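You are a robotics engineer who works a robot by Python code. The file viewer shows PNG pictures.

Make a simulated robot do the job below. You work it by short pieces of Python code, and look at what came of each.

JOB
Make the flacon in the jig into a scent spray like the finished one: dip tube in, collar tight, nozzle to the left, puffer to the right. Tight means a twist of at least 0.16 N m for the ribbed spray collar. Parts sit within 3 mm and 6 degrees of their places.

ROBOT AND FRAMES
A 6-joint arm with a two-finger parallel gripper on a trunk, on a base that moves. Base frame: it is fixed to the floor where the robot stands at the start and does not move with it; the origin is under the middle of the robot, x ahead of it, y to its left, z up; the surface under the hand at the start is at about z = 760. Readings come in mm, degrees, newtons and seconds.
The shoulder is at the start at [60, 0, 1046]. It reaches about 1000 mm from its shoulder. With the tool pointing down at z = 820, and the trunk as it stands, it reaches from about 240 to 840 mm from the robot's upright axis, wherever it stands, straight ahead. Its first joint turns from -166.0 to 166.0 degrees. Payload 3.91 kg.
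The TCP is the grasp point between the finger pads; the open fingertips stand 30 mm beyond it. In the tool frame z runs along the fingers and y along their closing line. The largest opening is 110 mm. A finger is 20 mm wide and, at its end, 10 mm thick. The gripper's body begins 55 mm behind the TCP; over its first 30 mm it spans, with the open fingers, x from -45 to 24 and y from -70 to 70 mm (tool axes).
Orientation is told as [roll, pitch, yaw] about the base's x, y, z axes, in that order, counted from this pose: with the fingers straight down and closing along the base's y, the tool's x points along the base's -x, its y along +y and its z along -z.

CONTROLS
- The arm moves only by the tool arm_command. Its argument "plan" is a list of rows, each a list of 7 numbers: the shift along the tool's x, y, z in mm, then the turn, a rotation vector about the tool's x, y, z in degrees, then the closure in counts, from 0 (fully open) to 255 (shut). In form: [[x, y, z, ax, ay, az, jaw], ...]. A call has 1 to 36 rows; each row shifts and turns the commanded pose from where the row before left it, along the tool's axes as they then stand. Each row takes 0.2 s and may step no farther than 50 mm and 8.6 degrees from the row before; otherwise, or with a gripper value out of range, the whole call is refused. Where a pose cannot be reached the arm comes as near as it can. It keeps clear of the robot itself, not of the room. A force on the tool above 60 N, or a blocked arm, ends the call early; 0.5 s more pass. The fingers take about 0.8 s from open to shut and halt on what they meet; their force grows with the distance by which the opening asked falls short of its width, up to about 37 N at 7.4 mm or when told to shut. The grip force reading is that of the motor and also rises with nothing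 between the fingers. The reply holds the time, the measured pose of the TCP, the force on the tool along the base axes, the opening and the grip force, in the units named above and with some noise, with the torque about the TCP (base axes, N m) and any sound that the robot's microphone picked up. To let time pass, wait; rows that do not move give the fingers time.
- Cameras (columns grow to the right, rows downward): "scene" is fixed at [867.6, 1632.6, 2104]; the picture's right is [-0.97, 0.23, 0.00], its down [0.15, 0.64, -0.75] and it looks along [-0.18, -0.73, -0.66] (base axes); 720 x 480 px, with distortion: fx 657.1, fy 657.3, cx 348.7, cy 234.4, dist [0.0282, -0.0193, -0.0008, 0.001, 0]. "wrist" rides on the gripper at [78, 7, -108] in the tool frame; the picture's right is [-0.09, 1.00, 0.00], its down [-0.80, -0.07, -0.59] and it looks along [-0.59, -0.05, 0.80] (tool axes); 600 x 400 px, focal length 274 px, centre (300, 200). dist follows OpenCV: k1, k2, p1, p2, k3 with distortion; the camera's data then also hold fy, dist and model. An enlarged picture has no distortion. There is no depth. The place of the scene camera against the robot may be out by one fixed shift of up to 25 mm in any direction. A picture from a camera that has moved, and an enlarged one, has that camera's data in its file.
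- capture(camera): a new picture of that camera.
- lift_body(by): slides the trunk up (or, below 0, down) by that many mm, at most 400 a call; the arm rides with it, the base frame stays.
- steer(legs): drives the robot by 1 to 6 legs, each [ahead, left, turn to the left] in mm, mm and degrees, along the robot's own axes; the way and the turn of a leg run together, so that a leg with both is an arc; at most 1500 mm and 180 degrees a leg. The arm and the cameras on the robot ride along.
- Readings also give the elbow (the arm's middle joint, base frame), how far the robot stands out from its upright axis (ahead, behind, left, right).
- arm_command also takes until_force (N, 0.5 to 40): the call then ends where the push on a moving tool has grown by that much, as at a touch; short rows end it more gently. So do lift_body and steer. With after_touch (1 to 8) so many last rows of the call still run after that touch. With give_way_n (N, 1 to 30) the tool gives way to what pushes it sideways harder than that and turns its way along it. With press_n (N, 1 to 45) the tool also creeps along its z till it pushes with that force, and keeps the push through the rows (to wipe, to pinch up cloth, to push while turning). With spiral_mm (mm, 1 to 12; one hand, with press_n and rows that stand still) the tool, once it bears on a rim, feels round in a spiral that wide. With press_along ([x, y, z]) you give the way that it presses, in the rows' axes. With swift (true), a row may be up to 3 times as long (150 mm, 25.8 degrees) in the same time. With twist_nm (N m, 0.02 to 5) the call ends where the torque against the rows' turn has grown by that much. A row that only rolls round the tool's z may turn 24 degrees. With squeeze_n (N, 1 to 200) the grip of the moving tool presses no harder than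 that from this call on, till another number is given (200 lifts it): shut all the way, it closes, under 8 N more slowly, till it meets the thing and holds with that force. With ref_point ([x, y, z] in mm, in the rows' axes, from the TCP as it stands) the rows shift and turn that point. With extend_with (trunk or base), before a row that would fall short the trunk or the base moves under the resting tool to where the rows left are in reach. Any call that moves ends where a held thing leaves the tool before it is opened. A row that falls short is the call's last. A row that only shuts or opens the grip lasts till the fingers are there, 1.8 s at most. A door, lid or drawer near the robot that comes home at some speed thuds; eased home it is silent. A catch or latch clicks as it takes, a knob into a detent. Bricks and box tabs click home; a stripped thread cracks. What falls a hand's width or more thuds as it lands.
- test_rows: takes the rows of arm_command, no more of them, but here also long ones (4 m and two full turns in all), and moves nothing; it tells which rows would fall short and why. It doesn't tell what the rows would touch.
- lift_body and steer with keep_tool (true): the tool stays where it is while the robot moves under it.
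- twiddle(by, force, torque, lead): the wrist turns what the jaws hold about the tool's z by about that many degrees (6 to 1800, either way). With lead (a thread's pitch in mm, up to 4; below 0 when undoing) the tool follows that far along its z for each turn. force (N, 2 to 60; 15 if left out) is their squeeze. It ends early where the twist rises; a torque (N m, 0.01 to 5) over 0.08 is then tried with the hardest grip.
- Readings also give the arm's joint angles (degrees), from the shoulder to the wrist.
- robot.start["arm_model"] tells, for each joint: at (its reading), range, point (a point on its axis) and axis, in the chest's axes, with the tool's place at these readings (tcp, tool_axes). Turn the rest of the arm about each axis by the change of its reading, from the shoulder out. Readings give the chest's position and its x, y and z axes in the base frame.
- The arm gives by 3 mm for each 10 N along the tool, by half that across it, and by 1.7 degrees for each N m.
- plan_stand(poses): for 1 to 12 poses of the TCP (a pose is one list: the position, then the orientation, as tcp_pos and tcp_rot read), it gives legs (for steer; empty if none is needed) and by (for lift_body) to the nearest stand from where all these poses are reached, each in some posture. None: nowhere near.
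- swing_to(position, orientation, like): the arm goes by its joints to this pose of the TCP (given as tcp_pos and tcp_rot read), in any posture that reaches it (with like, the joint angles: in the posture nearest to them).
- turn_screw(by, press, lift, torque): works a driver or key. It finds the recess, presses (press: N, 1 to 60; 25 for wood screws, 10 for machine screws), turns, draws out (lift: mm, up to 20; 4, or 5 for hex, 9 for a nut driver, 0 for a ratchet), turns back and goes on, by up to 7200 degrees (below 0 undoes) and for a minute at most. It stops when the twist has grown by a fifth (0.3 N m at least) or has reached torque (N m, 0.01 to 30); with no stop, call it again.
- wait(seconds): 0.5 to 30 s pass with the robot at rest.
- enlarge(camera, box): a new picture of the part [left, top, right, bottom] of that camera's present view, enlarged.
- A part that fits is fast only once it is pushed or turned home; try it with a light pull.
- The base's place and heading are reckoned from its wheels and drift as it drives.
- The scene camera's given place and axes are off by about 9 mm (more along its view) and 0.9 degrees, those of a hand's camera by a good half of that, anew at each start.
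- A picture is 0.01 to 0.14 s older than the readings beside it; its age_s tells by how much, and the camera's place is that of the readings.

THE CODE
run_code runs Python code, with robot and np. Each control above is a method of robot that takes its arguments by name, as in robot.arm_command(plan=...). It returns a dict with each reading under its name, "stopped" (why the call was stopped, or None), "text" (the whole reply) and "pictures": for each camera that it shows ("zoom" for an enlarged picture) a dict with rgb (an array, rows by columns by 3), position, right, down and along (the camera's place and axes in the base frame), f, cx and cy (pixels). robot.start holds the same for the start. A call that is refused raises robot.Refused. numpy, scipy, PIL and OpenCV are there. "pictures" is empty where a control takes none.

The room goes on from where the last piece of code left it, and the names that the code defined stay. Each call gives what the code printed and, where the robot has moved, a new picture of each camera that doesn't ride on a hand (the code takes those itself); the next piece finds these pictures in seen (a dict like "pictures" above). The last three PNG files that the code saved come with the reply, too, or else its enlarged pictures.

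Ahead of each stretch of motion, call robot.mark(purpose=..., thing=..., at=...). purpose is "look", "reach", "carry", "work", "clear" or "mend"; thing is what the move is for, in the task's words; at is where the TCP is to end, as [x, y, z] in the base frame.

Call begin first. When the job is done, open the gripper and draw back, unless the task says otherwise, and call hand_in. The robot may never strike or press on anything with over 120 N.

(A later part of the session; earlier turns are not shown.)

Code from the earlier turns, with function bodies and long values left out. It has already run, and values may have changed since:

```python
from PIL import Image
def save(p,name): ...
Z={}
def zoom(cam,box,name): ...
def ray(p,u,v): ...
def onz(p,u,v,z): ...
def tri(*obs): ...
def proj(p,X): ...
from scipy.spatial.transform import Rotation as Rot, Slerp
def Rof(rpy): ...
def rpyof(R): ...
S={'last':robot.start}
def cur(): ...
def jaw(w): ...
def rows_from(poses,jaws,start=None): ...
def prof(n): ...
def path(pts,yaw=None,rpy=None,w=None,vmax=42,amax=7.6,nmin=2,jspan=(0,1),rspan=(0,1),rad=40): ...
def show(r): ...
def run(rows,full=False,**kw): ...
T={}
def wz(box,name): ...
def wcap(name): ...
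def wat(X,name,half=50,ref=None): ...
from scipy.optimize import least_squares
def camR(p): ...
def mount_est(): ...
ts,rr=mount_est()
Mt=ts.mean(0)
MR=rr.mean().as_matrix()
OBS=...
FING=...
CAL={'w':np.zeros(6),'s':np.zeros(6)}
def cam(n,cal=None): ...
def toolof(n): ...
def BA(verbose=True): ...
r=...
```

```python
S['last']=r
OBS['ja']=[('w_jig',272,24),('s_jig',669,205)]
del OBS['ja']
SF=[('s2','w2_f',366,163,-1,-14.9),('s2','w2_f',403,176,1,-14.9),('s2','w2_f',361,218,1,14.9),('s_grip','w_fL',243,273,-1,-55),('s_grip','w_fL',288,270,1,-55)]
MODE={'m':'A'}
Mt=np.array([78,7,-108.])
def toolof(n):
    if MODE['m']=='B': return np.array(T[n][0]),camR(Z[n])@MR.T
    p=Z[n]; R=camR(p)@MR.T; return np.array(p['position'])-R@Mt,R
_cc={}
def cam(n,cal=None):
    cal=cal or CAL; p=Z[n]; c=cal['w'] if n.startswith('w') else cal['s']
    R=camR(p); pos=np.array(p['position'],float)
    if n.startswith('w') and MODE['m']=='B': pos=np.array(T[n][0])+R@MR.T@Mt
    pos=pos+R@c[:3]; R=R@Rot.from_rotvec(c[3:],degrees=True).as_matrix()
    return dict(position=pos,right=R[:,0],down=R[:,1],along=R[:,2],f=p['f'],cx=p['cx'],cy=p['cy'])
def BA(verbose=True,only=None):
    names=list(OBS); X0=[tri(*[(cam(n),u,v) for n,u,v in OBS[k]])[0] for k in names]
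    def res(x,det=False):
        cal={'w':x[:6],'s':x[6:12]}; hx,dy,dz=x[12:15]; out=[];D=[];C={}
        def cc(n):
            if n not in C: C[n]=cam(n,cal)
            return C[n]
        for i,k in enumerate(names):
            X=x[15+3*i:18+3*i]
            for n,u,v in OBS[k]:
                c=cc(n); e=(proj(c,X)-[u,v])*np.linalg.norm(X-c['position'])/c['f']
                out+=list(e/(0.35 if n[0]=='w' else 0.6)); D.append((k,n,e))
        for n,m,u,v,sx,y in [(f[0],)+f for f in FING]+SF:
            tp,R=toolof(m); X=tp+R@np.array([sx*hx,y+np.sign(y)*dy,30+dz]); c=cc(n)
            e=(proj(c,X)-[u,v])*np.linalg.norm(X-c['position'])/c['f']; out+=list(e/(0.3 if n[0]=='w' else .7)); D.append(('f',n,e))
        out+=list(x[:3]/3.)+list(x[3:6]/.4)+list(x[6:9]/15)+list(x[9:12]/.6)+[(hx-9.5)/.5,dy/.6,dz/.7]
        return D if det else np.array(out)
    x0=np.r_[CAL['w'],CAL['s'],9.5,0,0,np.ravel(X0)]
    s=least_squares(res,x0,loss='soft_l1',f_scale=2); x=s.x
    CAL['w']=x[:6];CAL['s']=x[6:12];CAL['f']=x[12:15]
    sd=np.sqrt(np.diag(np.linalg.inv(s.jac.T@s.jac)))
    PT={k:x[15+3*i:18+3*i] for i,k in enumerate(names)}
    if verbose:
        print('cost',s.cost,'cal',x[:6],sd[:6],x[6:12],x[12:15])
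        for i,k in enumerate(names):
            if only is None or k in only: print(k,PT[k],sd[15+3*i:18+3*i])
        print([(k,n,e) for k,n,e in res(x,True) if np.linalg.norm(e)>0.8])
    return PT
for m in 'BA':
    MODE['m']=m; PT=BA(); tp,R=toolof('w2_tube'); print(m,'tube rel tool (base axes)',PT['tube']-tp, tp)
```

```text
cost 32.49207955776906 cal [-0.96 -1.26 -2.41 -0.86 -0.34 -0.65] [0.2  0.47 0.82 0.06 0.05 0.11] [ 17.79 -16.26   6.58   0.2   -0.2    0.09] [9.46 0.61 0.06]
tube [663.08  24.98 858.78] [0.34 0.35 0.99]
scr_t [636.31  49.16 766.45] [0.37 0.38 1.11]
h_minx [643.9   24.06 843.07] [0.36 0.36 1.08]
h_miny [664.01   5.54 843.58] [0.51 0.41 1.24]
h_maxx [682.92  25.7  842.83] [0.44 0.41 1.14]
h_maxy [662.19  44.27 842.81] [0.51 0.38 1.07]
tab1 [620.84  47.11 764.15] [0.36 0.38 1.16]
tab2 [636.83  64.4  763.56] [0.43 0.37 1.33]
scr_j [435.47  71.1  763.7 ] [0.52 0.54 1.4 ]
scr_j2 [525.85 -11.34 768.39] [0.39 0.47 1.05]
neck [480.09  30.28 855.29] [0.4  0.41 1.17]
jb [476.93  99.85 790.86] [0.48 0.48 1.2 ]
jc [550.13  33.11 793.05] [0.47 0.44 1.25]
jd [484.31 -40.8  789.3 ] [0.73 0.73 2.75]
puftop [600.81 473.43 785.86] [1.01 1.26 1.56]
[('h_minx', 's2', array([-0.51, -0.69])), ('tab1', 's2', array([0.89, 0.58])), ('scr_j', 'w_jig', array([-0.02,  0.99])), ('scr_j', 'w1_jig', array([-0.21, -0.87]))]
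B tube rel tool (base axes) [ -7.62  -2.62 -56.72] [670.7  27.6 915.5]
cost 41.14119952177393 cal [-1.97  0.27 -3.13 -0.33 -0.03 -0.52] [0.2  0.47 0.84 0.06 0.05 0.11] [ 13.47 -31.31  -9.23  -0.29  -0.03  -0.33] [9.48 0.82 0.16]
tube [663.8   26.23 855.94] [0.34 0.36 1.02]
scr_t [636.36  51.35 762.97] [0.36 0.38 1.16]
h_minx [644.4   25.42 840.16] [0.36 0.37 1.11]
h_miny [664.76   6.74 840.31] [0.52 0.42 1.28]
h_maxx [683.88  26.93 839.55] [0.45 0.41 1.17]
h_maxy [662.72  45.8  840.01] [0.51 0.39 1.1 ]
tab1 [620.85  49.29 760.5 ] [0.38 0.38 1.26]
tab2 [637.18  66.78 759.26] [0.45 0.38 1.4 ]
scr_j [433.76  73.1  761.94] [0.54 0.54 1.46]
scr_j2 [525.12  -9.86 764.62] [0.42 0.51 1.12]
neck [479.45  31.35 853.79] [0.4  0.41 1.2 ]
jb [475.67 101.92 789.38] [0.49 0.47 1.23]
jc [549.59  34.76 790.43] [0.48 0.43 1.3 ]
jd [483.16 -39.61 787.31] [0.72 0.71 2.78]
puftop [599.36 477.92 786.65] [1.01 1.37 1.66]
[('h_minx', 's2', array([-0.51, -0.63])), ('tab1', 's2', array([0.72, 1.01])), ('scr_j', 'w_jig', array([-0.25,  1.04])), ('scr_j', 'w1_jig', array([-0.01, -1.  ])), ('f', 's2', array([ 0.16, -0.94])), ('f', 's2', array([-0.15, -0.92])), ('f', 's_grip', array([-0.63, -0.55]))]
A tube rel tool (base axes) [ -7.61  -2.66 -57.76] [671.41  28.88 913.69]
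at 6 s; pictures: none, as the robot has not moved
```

```python
p,R=cur()
tgt=p+np.array([-7.6,-2.6,-37.5])
robot.mark(purpose='reach',thing='dip tube',at=list(tgt))
rows=path([tgt+[0,0,18],tgt],yaw=-44,w=24,vmax=14)
r=run(rows)
wz([255,125,355,192],'w3_tube')
zoom('scene',[245,170,325,235],'s3')
```

```text
{'time_s': 7.8, 'tcp_pos': [663.0, 24.8, 876.2], 'tcp_rot': [-0.1, 0.2, -43.9], 'wrist_force': [0.4, -0.9, -0.4], 'moment': [-0.03, -0.02, 0.0], 'grip_width': 24.7, 'grip_force': 0.2, 'joint angles': [-8.6, 56.2, 0.0, 68.0, 0.1, 55.9, 52.5], 'stopped': None}
at 8 s; pictures: scene, w3_tube.png, s3.png
```

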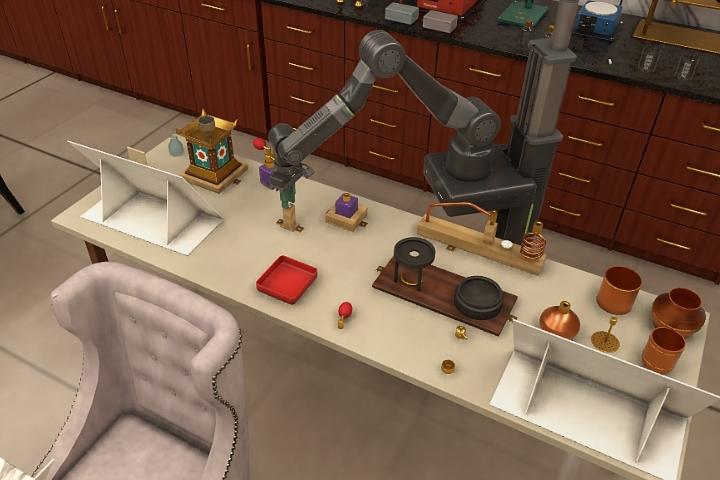

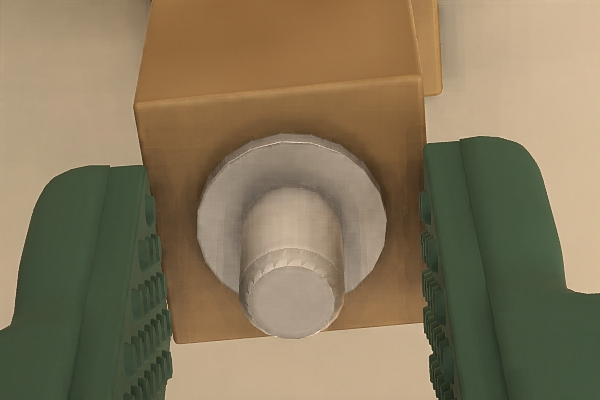

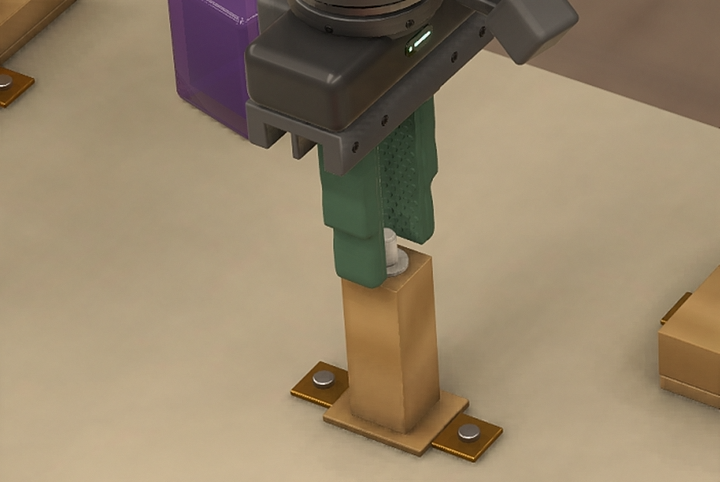

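```python
OBS['tube'].append(('w3_tube',292,301))
OBS['h_minx'].append(('w3_tube',134,104)); OBS['h_maxy'].append(('w3_tube',422,75)); OBS['h_miny'].append(('w3_tube',174,344))
OBS['flange']=[('w3_tube',292,230),('w2_tube',272,163),('w1_tube',299,326),('s2',386,260)]
FING+= [('w3_tube',146,166,1,-12.35),('w3_tube',423,144,1,12.35)]
SF+=[('s3','w3_tube',421,245,1,-12.35),('s3','w3_tube',386,279,1,12.35)]
for m in 'AB':
    MODE['m']=m; PT=BA(only=['tube','flange','neck','h_minx','scr_t']); tp,R=toolof('w3_tube'); print(m,'in tool',R.T@(PT['tube']-tp),R.T@(PT['flange']-tp),R.T@(PT['h_minx']-tp), tp)
```

```text
cost 75.99822177628849 cal [-1.7  -0.18 -2.84 -0.47 -0.09 -0.63] [0.18 0.45 0.78 0.04 0.04 0.11] [ 15.58 -22.97  -2.37  -0.02  -0.1   -0.28] [9.48 0.76 0.15]
tube [663.35  26.02 857.48] [0.34 0.34 0.94]
scr_t [636.27  50.95 764.72] [0.35 0.37 1.05]
h_minx [644.02  25.17 841.87] [0.39 0.36 1.06]
neck [479.71  30.97 854.99] [0.38 0.4  1.15]
flange [663.63  25.66 843.22] [0.39 0.39 1.07]
[('tube', 'w3_tube', array([ 0.81, -0.6 ])), ('h_minx', 's2', array([-0.44, -0.87])), ('h_minx', 'w3_tube', array([ 1.03, -0.49])), ('h_miny', 'w2_tube', array([-0.85,  0.33])), ('h_miny', 'w3_tube', array([ 0.72, -0.38])), ('tab1', 's2', array([0.57, 1.25])), ('tab2', 'w1_tube', array([ 0.68, -0.53])), ('scr_j', 'w_jig', array([-0.34,  0.99])), ('scr_j', 'w1_jig', array([ 0.06, -1.12])), ('scr_j2', 'w1_jig', array([ 0.76, -0.48])), ('flange', 'w3_tube', array([ 0.78, -0.66])), ('f', 's3', array([ 0.63, -1.06])), ('f', 's3', array([ 0.41, -1.14]))]
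A in tool [ 0.61  0.84 19.37] [ 0.13  0.8  33.63] [ 13.94 -13.13  35.03] [663.26  24.98 876.85]
cost 43.63947912425468 cal [-0.85 -0.82 -2.56 -0.72 -0.37 -0.71] [0.17 0.45 0.77 0.04 0.04 0.1 ] [ 17.85 -19.75   4.01   0.09  -0.18   0.  ] [9.42 0.67 0.07]
tube [663.    24.89 857.77] [0.31 0.32 0.93]
scr_t [636.03  49.07 765.23] [0.34 0.34 1.02]
h_minx [643.68  23.94 842.1 ] [0.31 0.32 1.  ]
neck [479.68  30.12 854.62] [0.38 0.38 1.13]
flange [663.21  24.71 843.77] [0.36 0.39 1.05]
[('h_minx', 's2', array([-0.5 , -0.69])), ('h_maxx', 's2', array([-0.64, -0.49])), ('tab1', 's2', array([0.86, 0.64])), ('scr_j', 'w_jig', array([0.07, 0.92])), ('f', 's2', array([-0.25, -0.97])), ('f', 's2', array([-0.47, -1.2 ]))]
B in tool [ 0.03  0.09 18.43] [-0.28  0.14 32.43] [ 13.28 -13.93  34.15] [663.   24.8 876.2]
at 8 s; pictures: none, as the robot has not moved
```

```python
MODE['m']='B'
robot.mark(purpose='reach',thing='dip tube',at=S['last']['tcp_pos'])
r=run([[0,0,0,0,0,0,255]],squeeze_n=18)
wz([255,125,355,192],'w4_tube')
```

```text
{'time_s': 9.0, 'tcp_pos': [663.2, 24.8, 876.5], 'tcp_rot': [0.1, 0.6, -43.9], 'wrist_force': [0.1, -0.4, 0.0], 'moment': [-0.01, 0.02, 0.0], 'grip_width': 8.8, 'grip_force': 19.3, 'joint angles': [-8.4, 56.2, 0.0, 67.8, 0.6, 56.1, 52.0], 'stopped': None}
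at 9 s; pictures: scene, w4_tube.png
```

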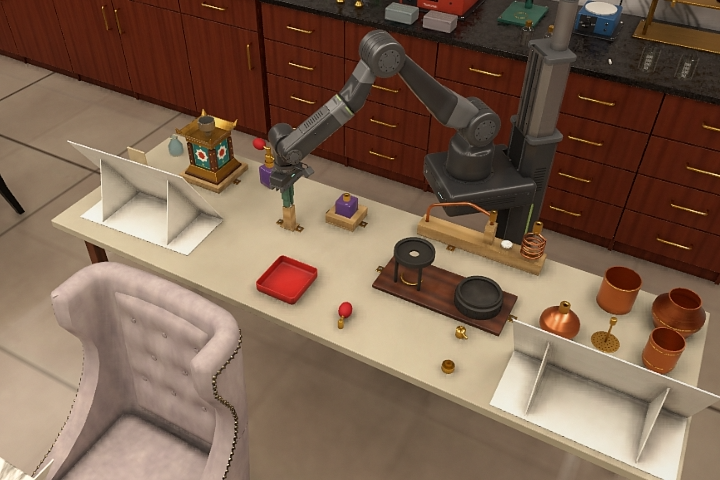

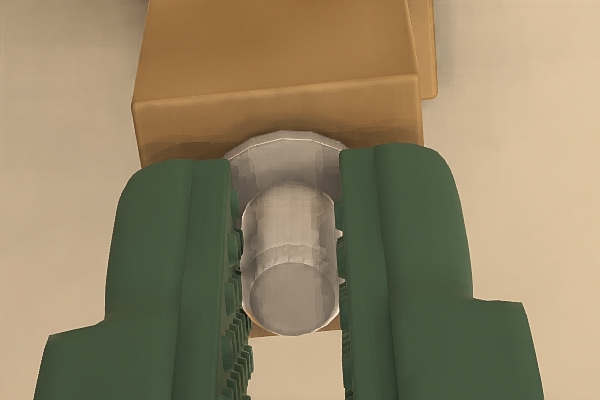

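```python
p,R=cur()
neck=PT['neck'].copy()
robot.mark(purpose='carry',thing='dip tube',at=[neck[0],neck[1],neck[2]+34])
rows=path([p+[0,0,122],[neck[0],neck[1],p[2]+122]],yaw=-44,vmax=30,rad=30)
print(len(rows))
r=run(rows)
p=wcap('w5')
wz([245,70,355,143],'w5_neck')
zoom('scene',[305,150,395,225],'s5')
```

```text
13
{'time_s': 12.0, 'tcp_pos': [477.6, 30.7, 998.8], 'tcp_rot': [0.0, -0.3, -43.9], 'wrist_force': [-0.4, -0.1, -0.1], 'moment': [-0.01, 0.01, 0.04], 'grip_width': 8.8, 'grip_force': 19.3, 'joint angles': [-13.2, 26.5, 0.0, 98.8, -0.2, 54.4, 57.3], 'stopped': None}
at 12 s; pictures: scene, w5.png, w5_neck.png, s5.png
```

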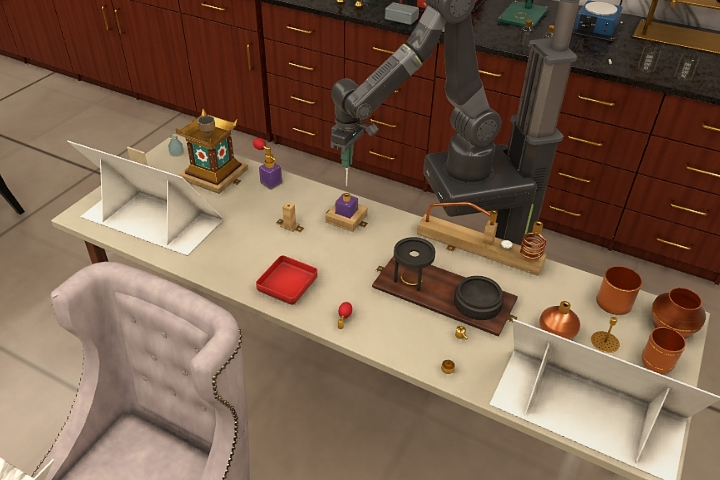

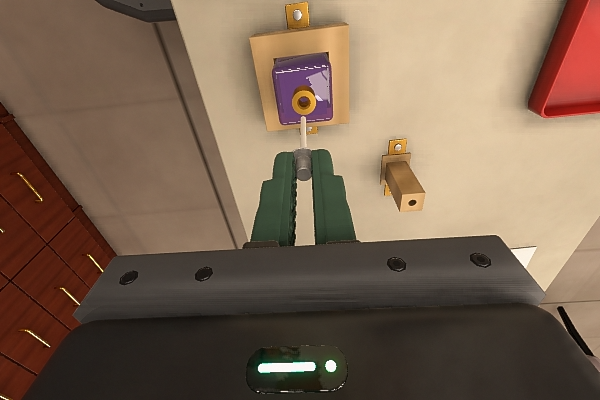

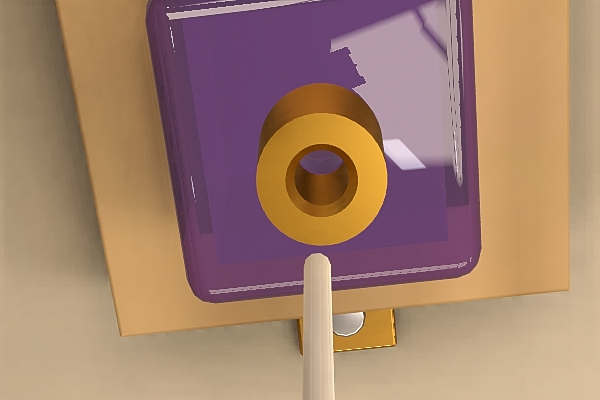

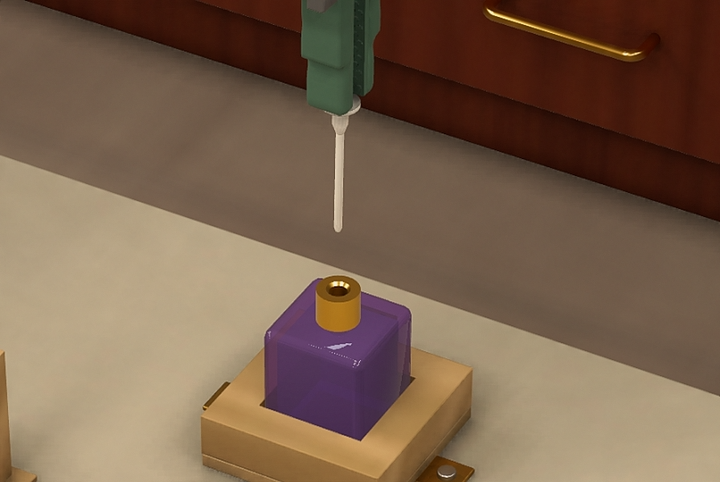

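```python
OBS['neck']+= [('w5_neck',321.5,179),('s5',338,289)]
OBS['jc'].append(('w5_neck',569,290)); OBS['jd'].append(('w5_neck',120,336))
wz([235,0,365,87],'w5_jig')
zoom('scene',[325,155,370,205],'s5b')
wz([355,125,455,215],'w5_hold')
```

```text
at 12 s; pictures: w5_jig.png, s5b.png, w5_hold.png
```

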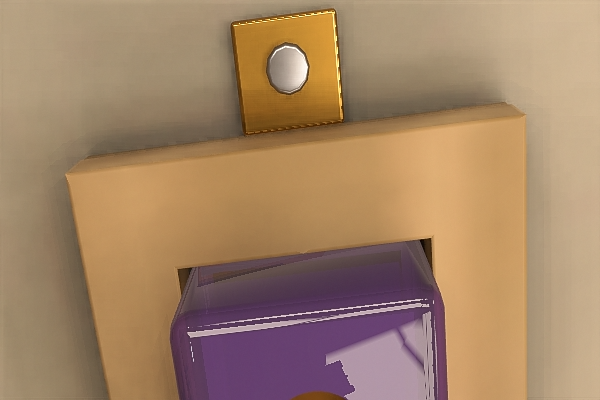

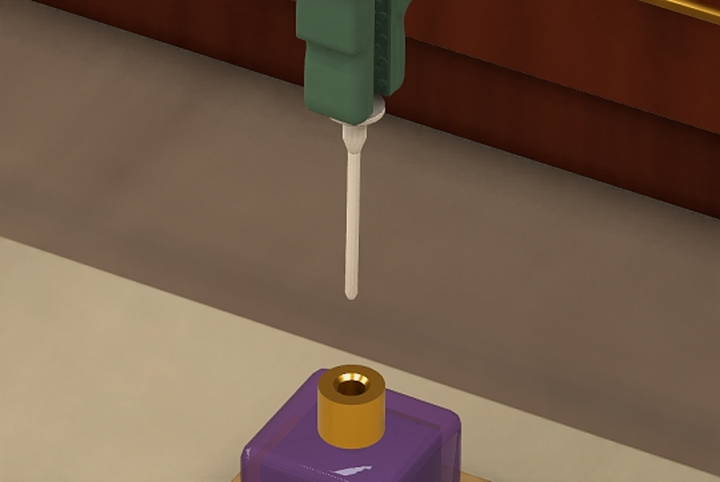

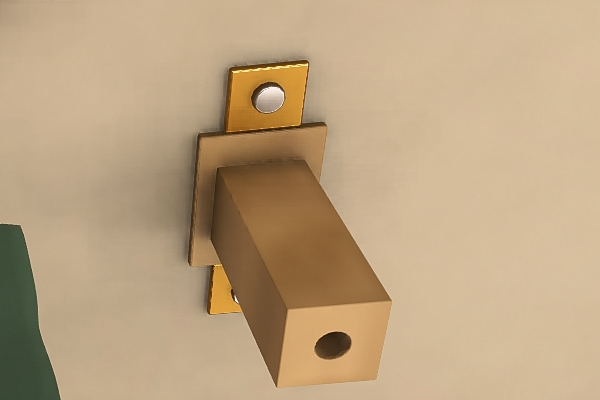

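```python
OBS['neck'].append(('s5b',351,383))
OBS['scr_j'].append(('w5_jig',288,68))
OBS['ja']=[('w5_jig',66,175),('s_jig',669,205),('s5',473,368)]
OBS['jb'].append(('w5_jig',526,114))
OBS['scr_t'].append(('w5_hold',269,98))
OBS['h_minx'].append(('w5_hold',287,309));OBS['h_maxy'].append(('w5_hold',392,300));OBS['h_maxx'].append(('w5_hold',377,379));OBS['h_miny'].append(('w5_hold',277,387))
OBS['tab1'].append(('w5_hold',229,67));OBS['tab2'].append(('w5_hold',310,60))
OBS['tip']=[('w5_neck',317,262),('s5b',351,296),('s5',338,229)]
SF+=[('s5b','w5_neck',392,96,1,-4.4),('s5b','w5_neck',373,117,1,4.4)]
PT=BA(only=['tip','neck','ja','jb','jc','jd','scr_j','scr_t'])
tp,R=toolof('w5_neck'); print('tip in tool',R.T@(PT['tip']-tp),'neck-tip',PT['neck']-PT['tip'])
for a,b in [('ja','jb'),('jd','jc'),('jc','jb'),('jd','ja'),('scr_j2','scr_j')]:
    d=PT[b]-PT[a]; print(a,b,np.degrees(np.arctan2(d[1],d[0])),np.linalg.norm(d))
c=cam('w5_neck'); s=(PT['neck']-c['position'])@c['along']/c['f']; print('neck dia',131*s,'chamfer',72*s)
s=(PT['tip']-c['position'])@c['along']/c['f']; print('tube dia',27*s)
```

```text
cost 77.29956580494661 cal [-1.22 -0.62 -3.71 -0.65 -0.29 -0.3 ] [0.15 0.44 0.71 0.03 0.04 0.05] [  4.24 -25.87  -2.71  -0.11   0.21   0.01] [9.55 0.94 0.19]
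scr_t [635.97  50.04 764.68] [0.27 0.28 0.99]
scr_j [433.46  73.23 763.46] [0.3  0.33 1.27]
neck [478.88  31.35 854.8 ] [0.25 0.3  0.98]
jb [475.86 101.82 790.58] [0.31 0.28 1.14]
jc [549.27  34.19 791.85] [0.38 0.33 1.18]
jd [482.04 -39.35 790.57] [0.57 0.66 2.22]
ja [408.08  27.68 788.58] [0.29 0.46 1.41]
tip [478.51  29.97 889.86] [0.31 0.46 1.05]
[('h_minx', 's2', array([-0.49, -0.67])), ('h_maxx', 's2', array([-0.76, -0.48])), ('tab1', 'w1_tube', array([-0.57, -0.64])), ('tab1', 's2', array([0.6 , 1.36])), ('scr_j', 'w1_jig', array([-0.59, -2.08])), ('scr_j', 'w5_jig', array([0.38, 0.75])), ('jb', 'w1_jig', array([-0.39, -0.99])), ('jb', 'w_jig', array([0.75, 0.62])), ('jd', 'w1_jig', array([-0.91, -0.31])), ('f', 's2', array([-0.23, -1.41])), ('f', 's2', array([ 0.26, -0.85])), ('f', 's2', array([-0.32, -1.24])), ('f', 's_grip', array([0.15, 1.22])), ('f', 's5b', array([-1.01,  0.25])), ('f', 's5b', array([-0.43, -1.01]))]
tip in tool [ -0.57  -0.19 108.94] neck-tip [  0.37   1.37 -35.07]
ja jb 47.567020474743224 100.46956059645984
jd jc 47.56821013303643 99.64926389087071
jc jb 137.34680750872556 99.81640766598275
jd ja 137.81095277308438 99.83047077587597
scr_j2 scr_j 137.6378396773598 123.59514436261375
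neck dia 22.05918169196457 chamfer 12.124130395583581
tube dia 4.05192868021586
at 12 s; pictures: none, as the robot has not moved
```

```python
neck=PT['neck'].copy()
tg=np.array([neck[0]-0.2,neck[1]+0.2,0])
robot.mark(purpose='carry',thing='dip tube',at=[tg[0],tg[1],889])
rows=path([tg+[0,0,975],tg+[0,0,915]],yaw=-44,vmax=14,rad=10)
r=run(rows)
wz([245,100,355,173],'w6_neck')
zoom('scene',[325,165,370,215],'s6')
```

```text
{'time_s': 14.1, 'tcp_pos': [479.4, 32.6, 915.3], 'tcp_rot': [-0.2, -0.2, -44.4], 'wrist_force': [-0.5, -0.5, 0.3], 'moment': [-0.01, -0.02, 0.04], 'grip_width': 8.8, 'grip_force': 19.4, 'joint angles': [-13.4, 36.2, 0.0, 102.2, -0.3, 41.5, 58.0], 'stopped': None}
at 14 s; pictures: scene, w6_neck.png, s6.png
```

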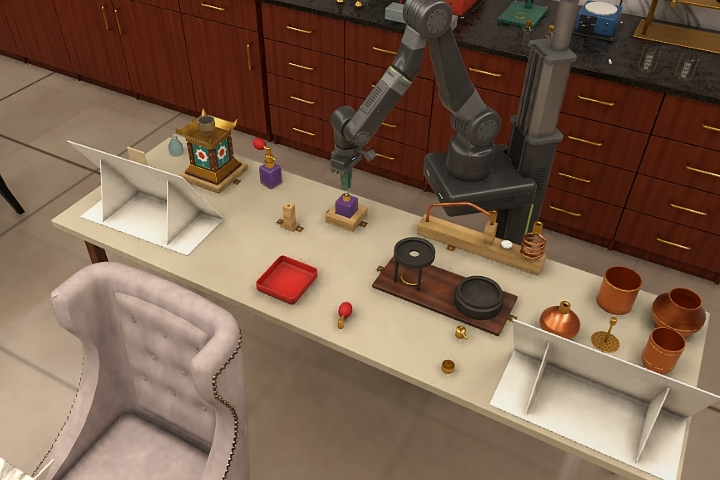

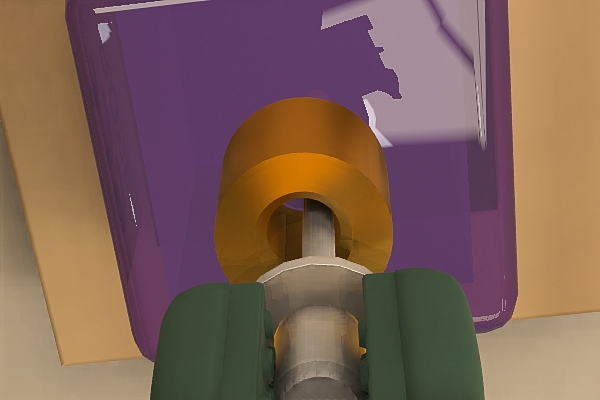

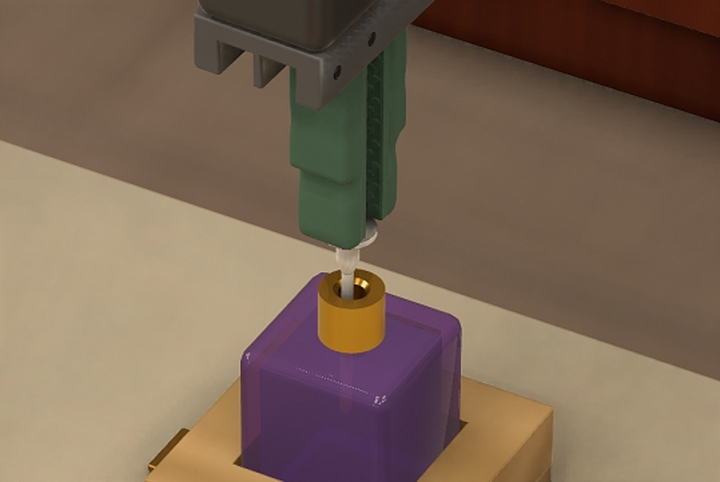

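```python
p,R=cur()
def lin(offs,R=None,jaws=None):
    """rows through base-frame offsets from the present pose, orientation kept"""
    p,R=cur(); poses=[(p+np.array(o,float),R) for o in offs]
    return rows_from(poses,jaws or [S['jaw']]*len(offs))
offs=[[-1.0,-1.3,-4]]+[[-1.0,-1.3,-z] for z in (8,12,15,18,20,22,24,25.5,27,28.5,30,31.5)]
robot.mark(purpose='work',thing='dip tube',at=[478.5,31.3,889])
r=run(lin(offs),until_force=6,full=True)
wz([245,100,355,173],'w7_neck')
zoom('scene',[325,170,370,220],'s7')
```

```text
time_s: 16.6
tcp_pos: [479.6, 31.2, 890.9]
tcp_rot: [-0.2, -0.2, -44.4]
wrist_force: [0.5, -1.1, 1.6]
moment: [0.0, 0.0, -0.02]
grip_width: 8.8
grip_force: 19.4
joint angles: [-13.3, 39.1, 0.0, 103.1, -0.3, 37.7, 57.9]
elbow: [284.9, 52.2, 1409.8]
joints allow a turn about the tool's z of: [110.0, -230.0]
trunk travel left (down, up): [-461.0, 79.0]
robot x, y, heading: [-0.8, 0.3, 0.0]
stands out: [535.0, 280.0, 280.0, 280.0]
chest position: [2.2, 0.3, 1044.6]
chest axes: [[1.0, 0.0, -0.001], [0.0, 1.0, -0.0003], [0.001, 0.0003, 1.0]]
stopped in row 10: the force on the tool changed by as much as was asked; the commanded pose now lies on the row's line, as far along as the tool got
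at 17 s; pictures: scene, w7_neck.png, s7.png
```

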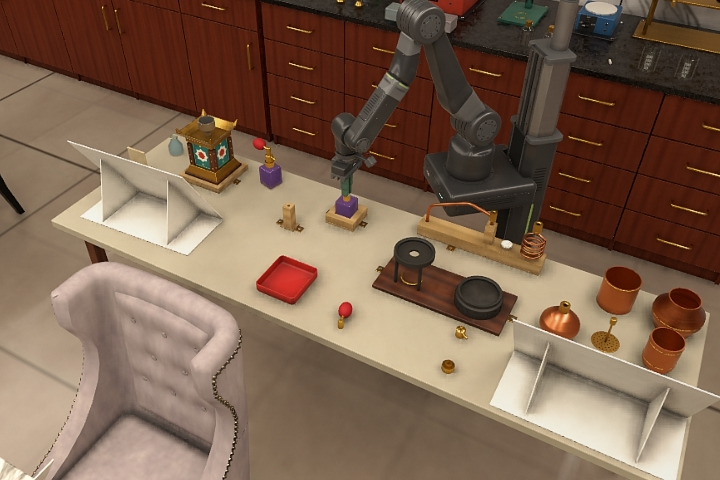

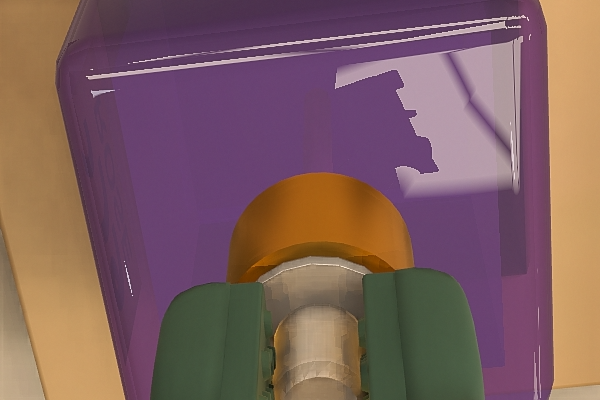

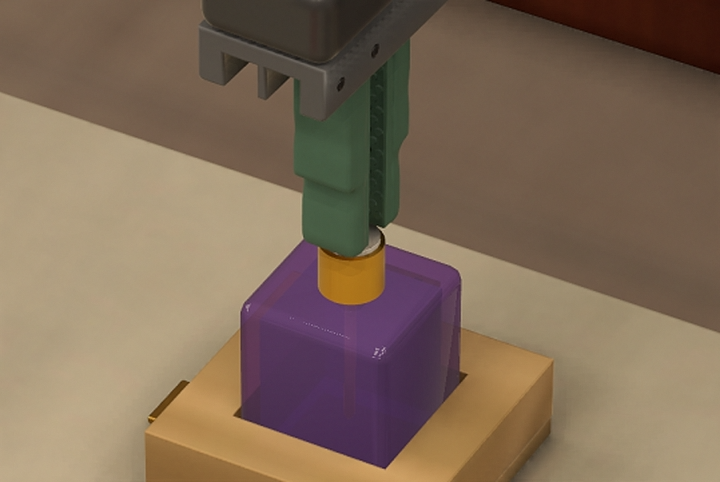

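```python
robot.mark(purpose='work',thing='dip tube',at=[479.4,31.2,889.5])
r=run([[0,0,0,0,0,0,255]]*5,press_n=10,full=True)
wz([245,100,355,173],'w8_neck')
zoom('scene',[333,185,360,205],'s8')
```

```text
time_s: 17.8
tcp_pos: [479.7, 31.6, 890.8]
tcp_rot: [-0.1, -0.2, -44.4]
wrist_force: [-1.4, -1.7, 9.1]
mean force: [-0.8, -1.05, 8.8]
moment: [0.03, 0.08, 0.03]
grip_width: 8.8
grip_force: 19.5
joint angles: [-13.3, 39.2, 0.0, 103.0, -0.3, 37.7, 57.9]
elbow: [287.7, 55.1, 1408.3]
joints allow a turn about the tool's z of: [110.0, -230.0]
trunk travel left (down, up): [-461.0, 79.0]
robot x, y, heading: [-0.8, 0.3, 0.0]
stands out: [535.0, 280.0, 280.0, 280.0]
chest position: [1.6, 0.1, 1044.6]
chest axes: [[1.0, -0.0001, -0.0005], [0.0001, 1.0, -0.0001], [0.0005, 0.0001, 1.0]]
at 18 s; pictures: scene, w8_neck.png, s8.png
```

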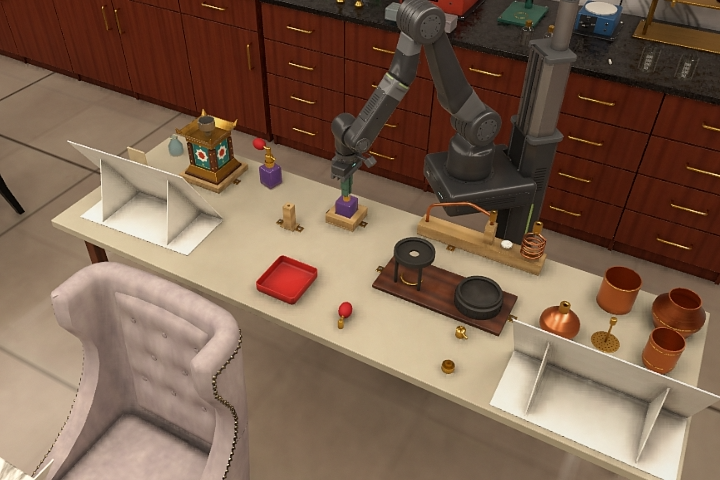

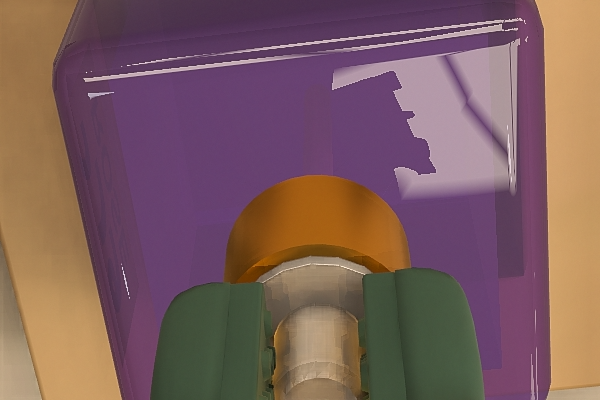

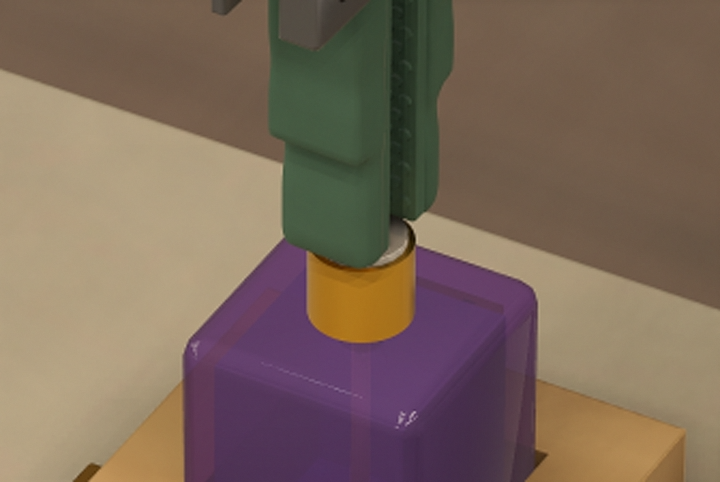

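```python
zoom('scene',[370,190,610,420],'s_right')
c=cam('s_parts')
for z in (760,762):
    print('collar bottom front/top', onz(c,308,405,z), 'head',onz(c,397,150,z),'puf',onz(cam('s_puf'),320,348,z))
print(PT['puftop'])
```

```text
collar bottom front/top [368.13 676.55 760.  ] head [297.81 577.24 760.  ] puf [601.94 474.6  760.  ]
collar bottom front/top [368.85 677.93 762.  ] head [298.63 578.76 762.  ] puf [602.32 476.28 762.  ]
[601.82 475.64 786.8 ]
at 18 s; pictures: s_right.png
```

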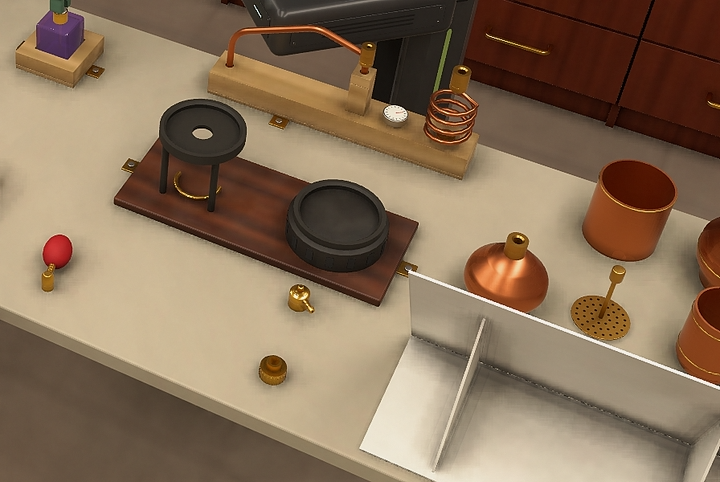

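```python
c=cam('s_right')
def height(c,ub,vb,ut,vt,z0=760):
    B=onz(c,ub,vb,z0); zs=np.arange(z0,1100,.5); e=[np.linalg.norm(proj(c,[B[0],B[1],z])-[ut,vt]) for z in zs]; i=np.argmin(e); return B,zs[i],e[i]
print('panel base corners',onz(c,360,447,760),onz(c,411,336,760))
for z in (850,870,890,910): print('panel top corner if z',z,onz(c,409,270,z))
print('tripod',height(c,212,210,213,150,775))
print('coil',height(c,450,150,461,67,785))
print('board corner',onz(c,378,303,760),onz(c,114,203,760))
print('black dish',onz(c,338,210,815))
c=cam('s_parts'); X=np.array([368.5,677,760.]); s=(X-c['position'])@c['along']/c['f']; print('mm/px',s, 'collar dia',100*s,'spigot',55*s,'hole',34*s)
print(height(c,308,399,311,368,761),height(c,308,399,313,350,761))
X=np.array([298,578,760.]); s=(X-c['position'])@c['along']/c['f']; print('head dia',73*s,'pin',22*s)
print(height(c,397,150,404,107,761),height(c,397,150,407,86,761))
c=cam('s_fin'); 
print('fin',[onz(c,u,v,760) for u,v in [(251,392),(327,437),(413,392)]])
print(tri((cam('s_fin'),359,216),(cam('w1_fin'),313,240)))
```

```text
panel base corners [304.38 795.27 760.  ] [178.69 658.33 760.  ]
panel top corner if z 850 [183.34 626.66 850.  ]
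panel top corner if z 870 [193.95 642.22 870.  ]
panel top corner if z 890 [204.56 657.79 890.  ]
panel top corner if z 910 [215.17 673.35 910.  ]
tripod (array([357.89, 406.53, 775.  ]), np.float64(886.0), np.float64(5.254704659675993))
coil (array([ -0.46, 382.61, 785.  ]), np.float64(933.5), np.float64(10.077600505769258))
board corner [197.43 599.09 760.  ] [479.1  348.95 760.  ]
black dish [211.93 481.07 815.  ]
mm/px 0.3435025053399897 collar dia 34.350250533998974 spigot 18.892637793699436 hole 11.67908518155965
(array([367.62, 674.85, 761.  ]), np.float64(778.0), np.float64(2.0954661441590408)) (array([367.62, 674.85, 761.  ]), np.float64(788.0), np.float64(3.0868681027296736))
head dia 26.34413916765645 pin 7.939329612170437
(array([298.22, 578.  , 761.  ]), np.float64(784.5), np.float64(0.5643113267819013)) (array([298.22, 578.  , 761.  ]), np.float64(796.0), np.float64(1.2014921425696292))
fin [array([ 724.21, -221.6 ,  760.  ]), array([ 694.99, -179.26,  760.  ]), array([ 651.01, -204.09,  760.  ])]
(array([ 670.46, -191.76,  871.01]), [0.5203527658387312, 0.5203527658388586])
at 18 s; pictures: none, as the robot has not moved
```

```python
robot.mark(purpose='clear',thing='dip tube',at=[479.7,31.6,893])
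r=run([[0,0,-2.6,0,0,0,255],[0,0,0,0,0,0,int(jaw(26))]],squeeze_n=200)
p,R=cur()
robot.mark(purpose='reach',thing='collar',at=[368,676,794])
rows=path([p+[0,0,115],[368,676,1005],[368,676,865]],yaw=90,w=56,vmax=46,amax=8.2,rad=75,rspan=(0.04,0.93),jspan=(0.1,.5))
print(len(rows)); print(robot.test_rows(plan=rows+[[0,0,36,0,0,0,120],[0,0,36,0,0,0,120]])['text'])
```

```text
{'time_s': 18.8, 'tcp_pos': [479.5, 31.5, 889.2], 'tcp_rot': [-0.2, -0.2, -44.4], 'wrist_force': [0.0, 0.4, -0.4], 'moment': [0.01, -0.02, -0.03], 'grip_width': 25.7, 'grip_force': 0.1, 'joint angles': [-13.3, 39.3, 0.0, 103.0, -0.3, 37.6, 57.9], 'stopped': None}
24
every row is in reach
at 19 s; pictures: scene
```

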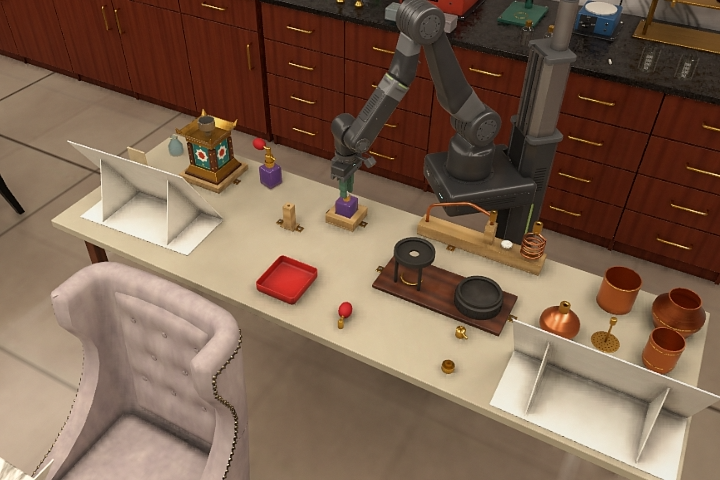

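```python
wz([245,115,355,188],'w9_neck')
r=run(rows)
p=wcap('w10')
wat([368,676,778],'w10_col',ref=cam('w10'))
wat([298,578,780],'w10_head',ref=cam('w10'))
```

```text
{'time_s': 24.7, 'tcp_pos': [366.8, 676.6, 868.3], 'tcp_rot': [0.0, 0.0, 90.3], 'wrist_force': [-0.2, -0.3, 0.0], 'moment': [0.04, 0.01, 0.0], 'grip_width': 55.6, 'grip_force': 0.1, 'joint angles': [-70.6, 73.9, 0.0, 30.3, 0.0, 75.5, -19.7], 'stopped': None}
at 25 s; pictures: scene, w10.png, w10_col.png, w10_head.png
```

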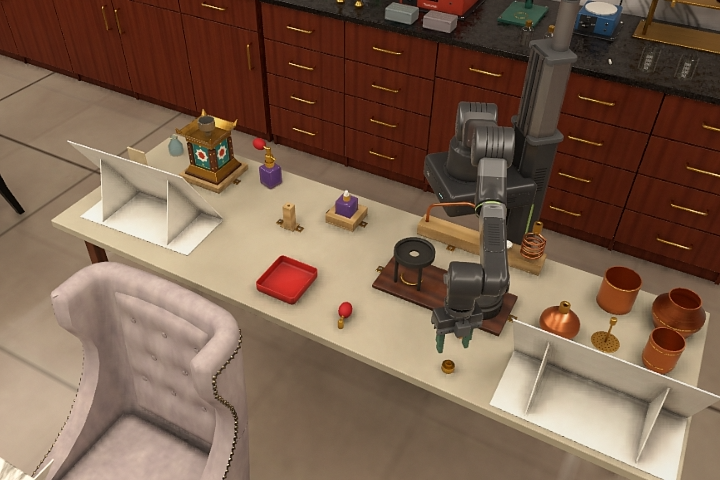

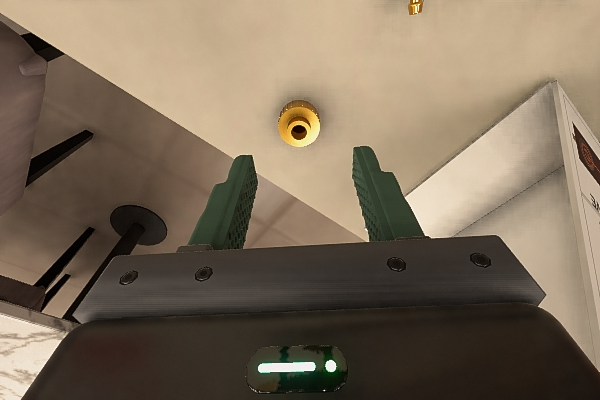

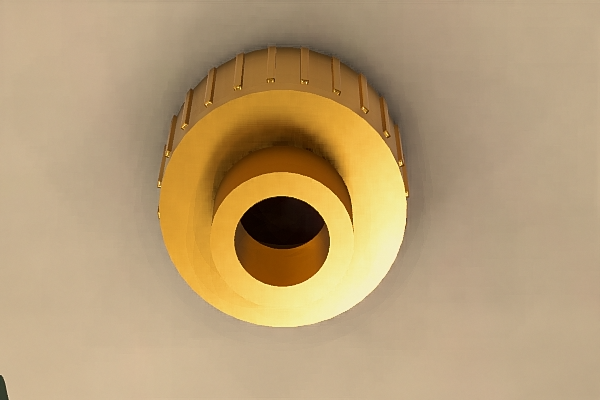

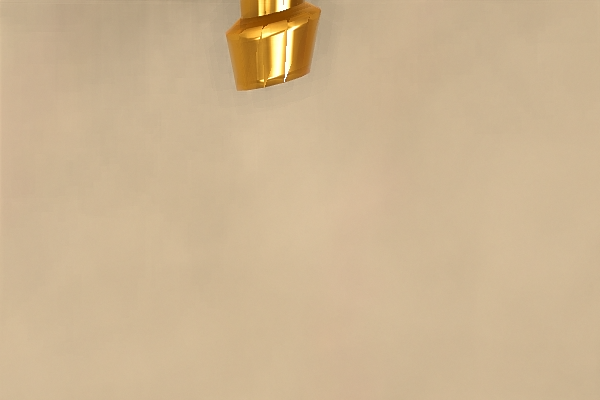

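View /workdir/runs/start0/w9_neck.png

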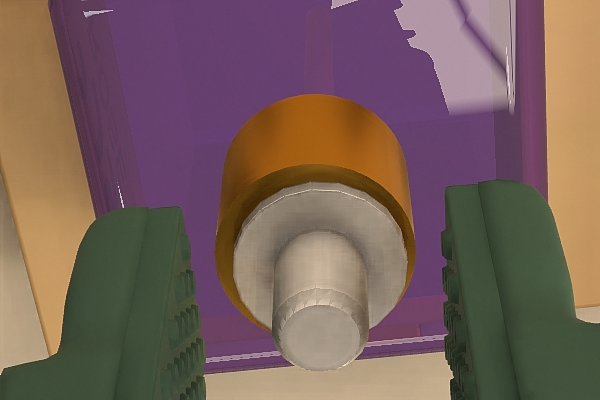

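```python
zoom('scene',[410,325,485,380],'s10')
wz([215,135,395,255],'w10_f')
zoom('scene',[328,180,368,210],'s10_neck')
```

```text
at 25 s; pictures: s10.png, w10_f.png, s10_neck.png
```

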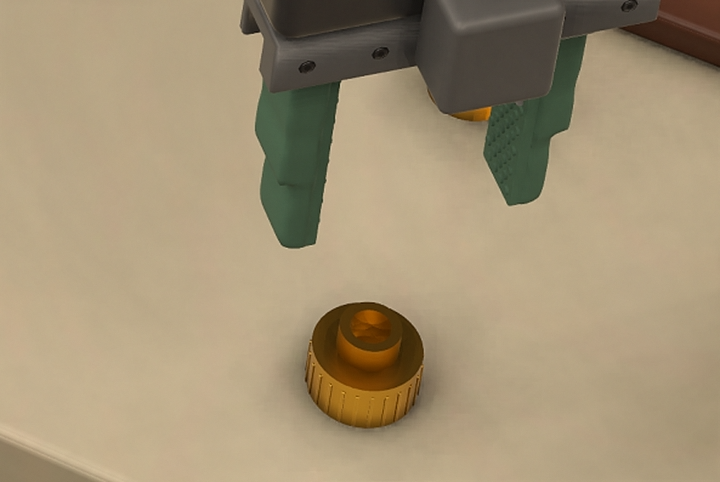

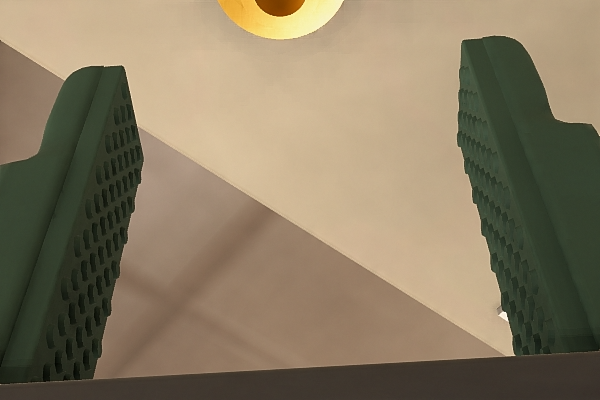

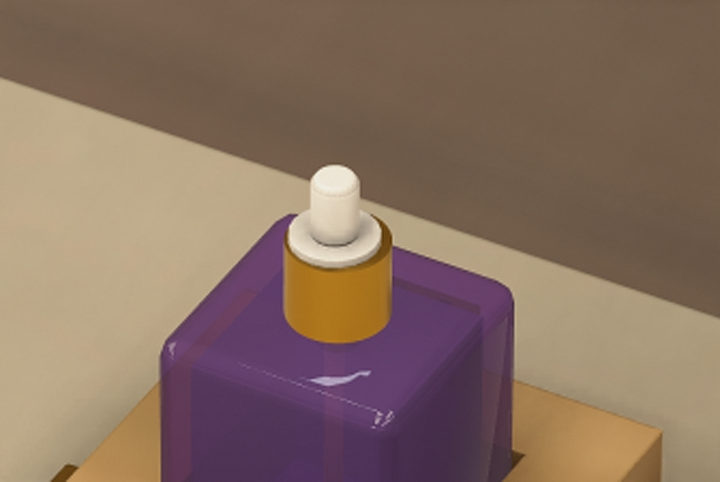

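```python
OBS['coltop']=[('w10_col',282,241.5),('s10',370.5,326.5),('s_parts',313,350)]
SF+=[('s10','w10_col',484,155,1,27.8),('s10','w10_col',509,207,-1,27.8),('s10','w10_col',316,244,-1,-27.8)]
FING+=[('w10_f',123,66,1,-27.8),('w10_f',461,40,1,27.8),('w10_f',144,160,-1,-27.8),('w10_f',458,141,-1,27.8)]
OBS['stub']=[('w9_neck',321,337),('s10_neck',335,180)]
PT=BA(only=['coltop','neck','stub','puftop'])
def circ(c,X,r,n=72,R=None):
    a=np.linspace(0,2*np.pi,n); P=np.c_[r*np.cos(a),r*np.sin(a),0*a]
    if R is not None: P=P@R.T
    return np.array([proj(c,np.array(X)+q) for q in P])
import cv2
def overlay(name,circles,out=None,pts=()):
    im=np.ascontiguousarray(np.asarray(Z[name]['rgb']).astype(np.uint8)); im=cv2.resize(im,None,fx=2,fy=2,interpolation=cv2.INTER_CUBIC); c=cam(name)
    for cc in circles:
        q=circ(c,*cc[:2],R=cc[2] if len(cc)>2 else None)*2+.5
        for u,v in q: cv2.circle(im,(int(round(u)),int(round(v))),1,(0,255,255),-1)
    for X in pts:
        u,v=proj(c,X)*2+.5; cv2.drawMarker(im,(int(round(u)),int(round(v))),(0,255,0),cv2.MARKER_CROSS,12,1)
    Image.fromarray(im).save((out or 'o_'+name)+'.png')
C=PT['coltop']; tp,R=toolof('w10_col'); print('collar top rel',C-tp)
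cs=[(C,6),(C,9),(C-[0,0,10],9),(C-[0,0,10],16.5),(C-[0,0,28],16.5)]
overlay('w10_col',cs);overlay('s10',cs)
```

```text
cost 84.15249416496303 cal [-1.26 -0.71 -3.89 -0.66 -0.27 -0.31] [0.14 0.43 0.7  0.03 0.04 0.05] [-0.58  0.08 -5.35  0.62  0.35  0.02] [9.66 0.98 0.15]
neck [478.67  31.48 855.37] [0.24 0.3  0.94]
puftop [603.1  478.04 784.39] [0.45 0.57 0.96]
coltop [370.41 678.39 785.33] [0.31 0.34 0.95]
stub [479.53  31.62 870.99] [0.42 0.61 1.17]
[('tab1', 'w1_tube', array([-0.55, -0.63])), ('tab1', 's2', array([0.58, 1.7 ])), ('scr_j', 'w1_jig', array([-0.56, -2.23])), ('jb', 'w1_jig', array([-0.36, -1.03])), ('jb', 'w_jig', array([0.78, 0.6 ])), ('jd', 'w1_jig', array([-0.89, -0.31])), ('f', 's2', array([-0.12, -1.54])), ('f', 's2', array([ 0.55, -1.01])), ('f', 's2', array([-0.02, -1.66])), ('f', 's_grip', array([-0.12,  0.93])), ('f', 's3', array([0.83, 0.03])), ('f', 's5b', array([-1.02,  0.03])), ('f', 's5b', array([-0.45, -1.3 ]))]
collar top rel [  3.61   1.79 -82.97]
at 25 s; pictures: o_w10_col.png, o_s10.png
```

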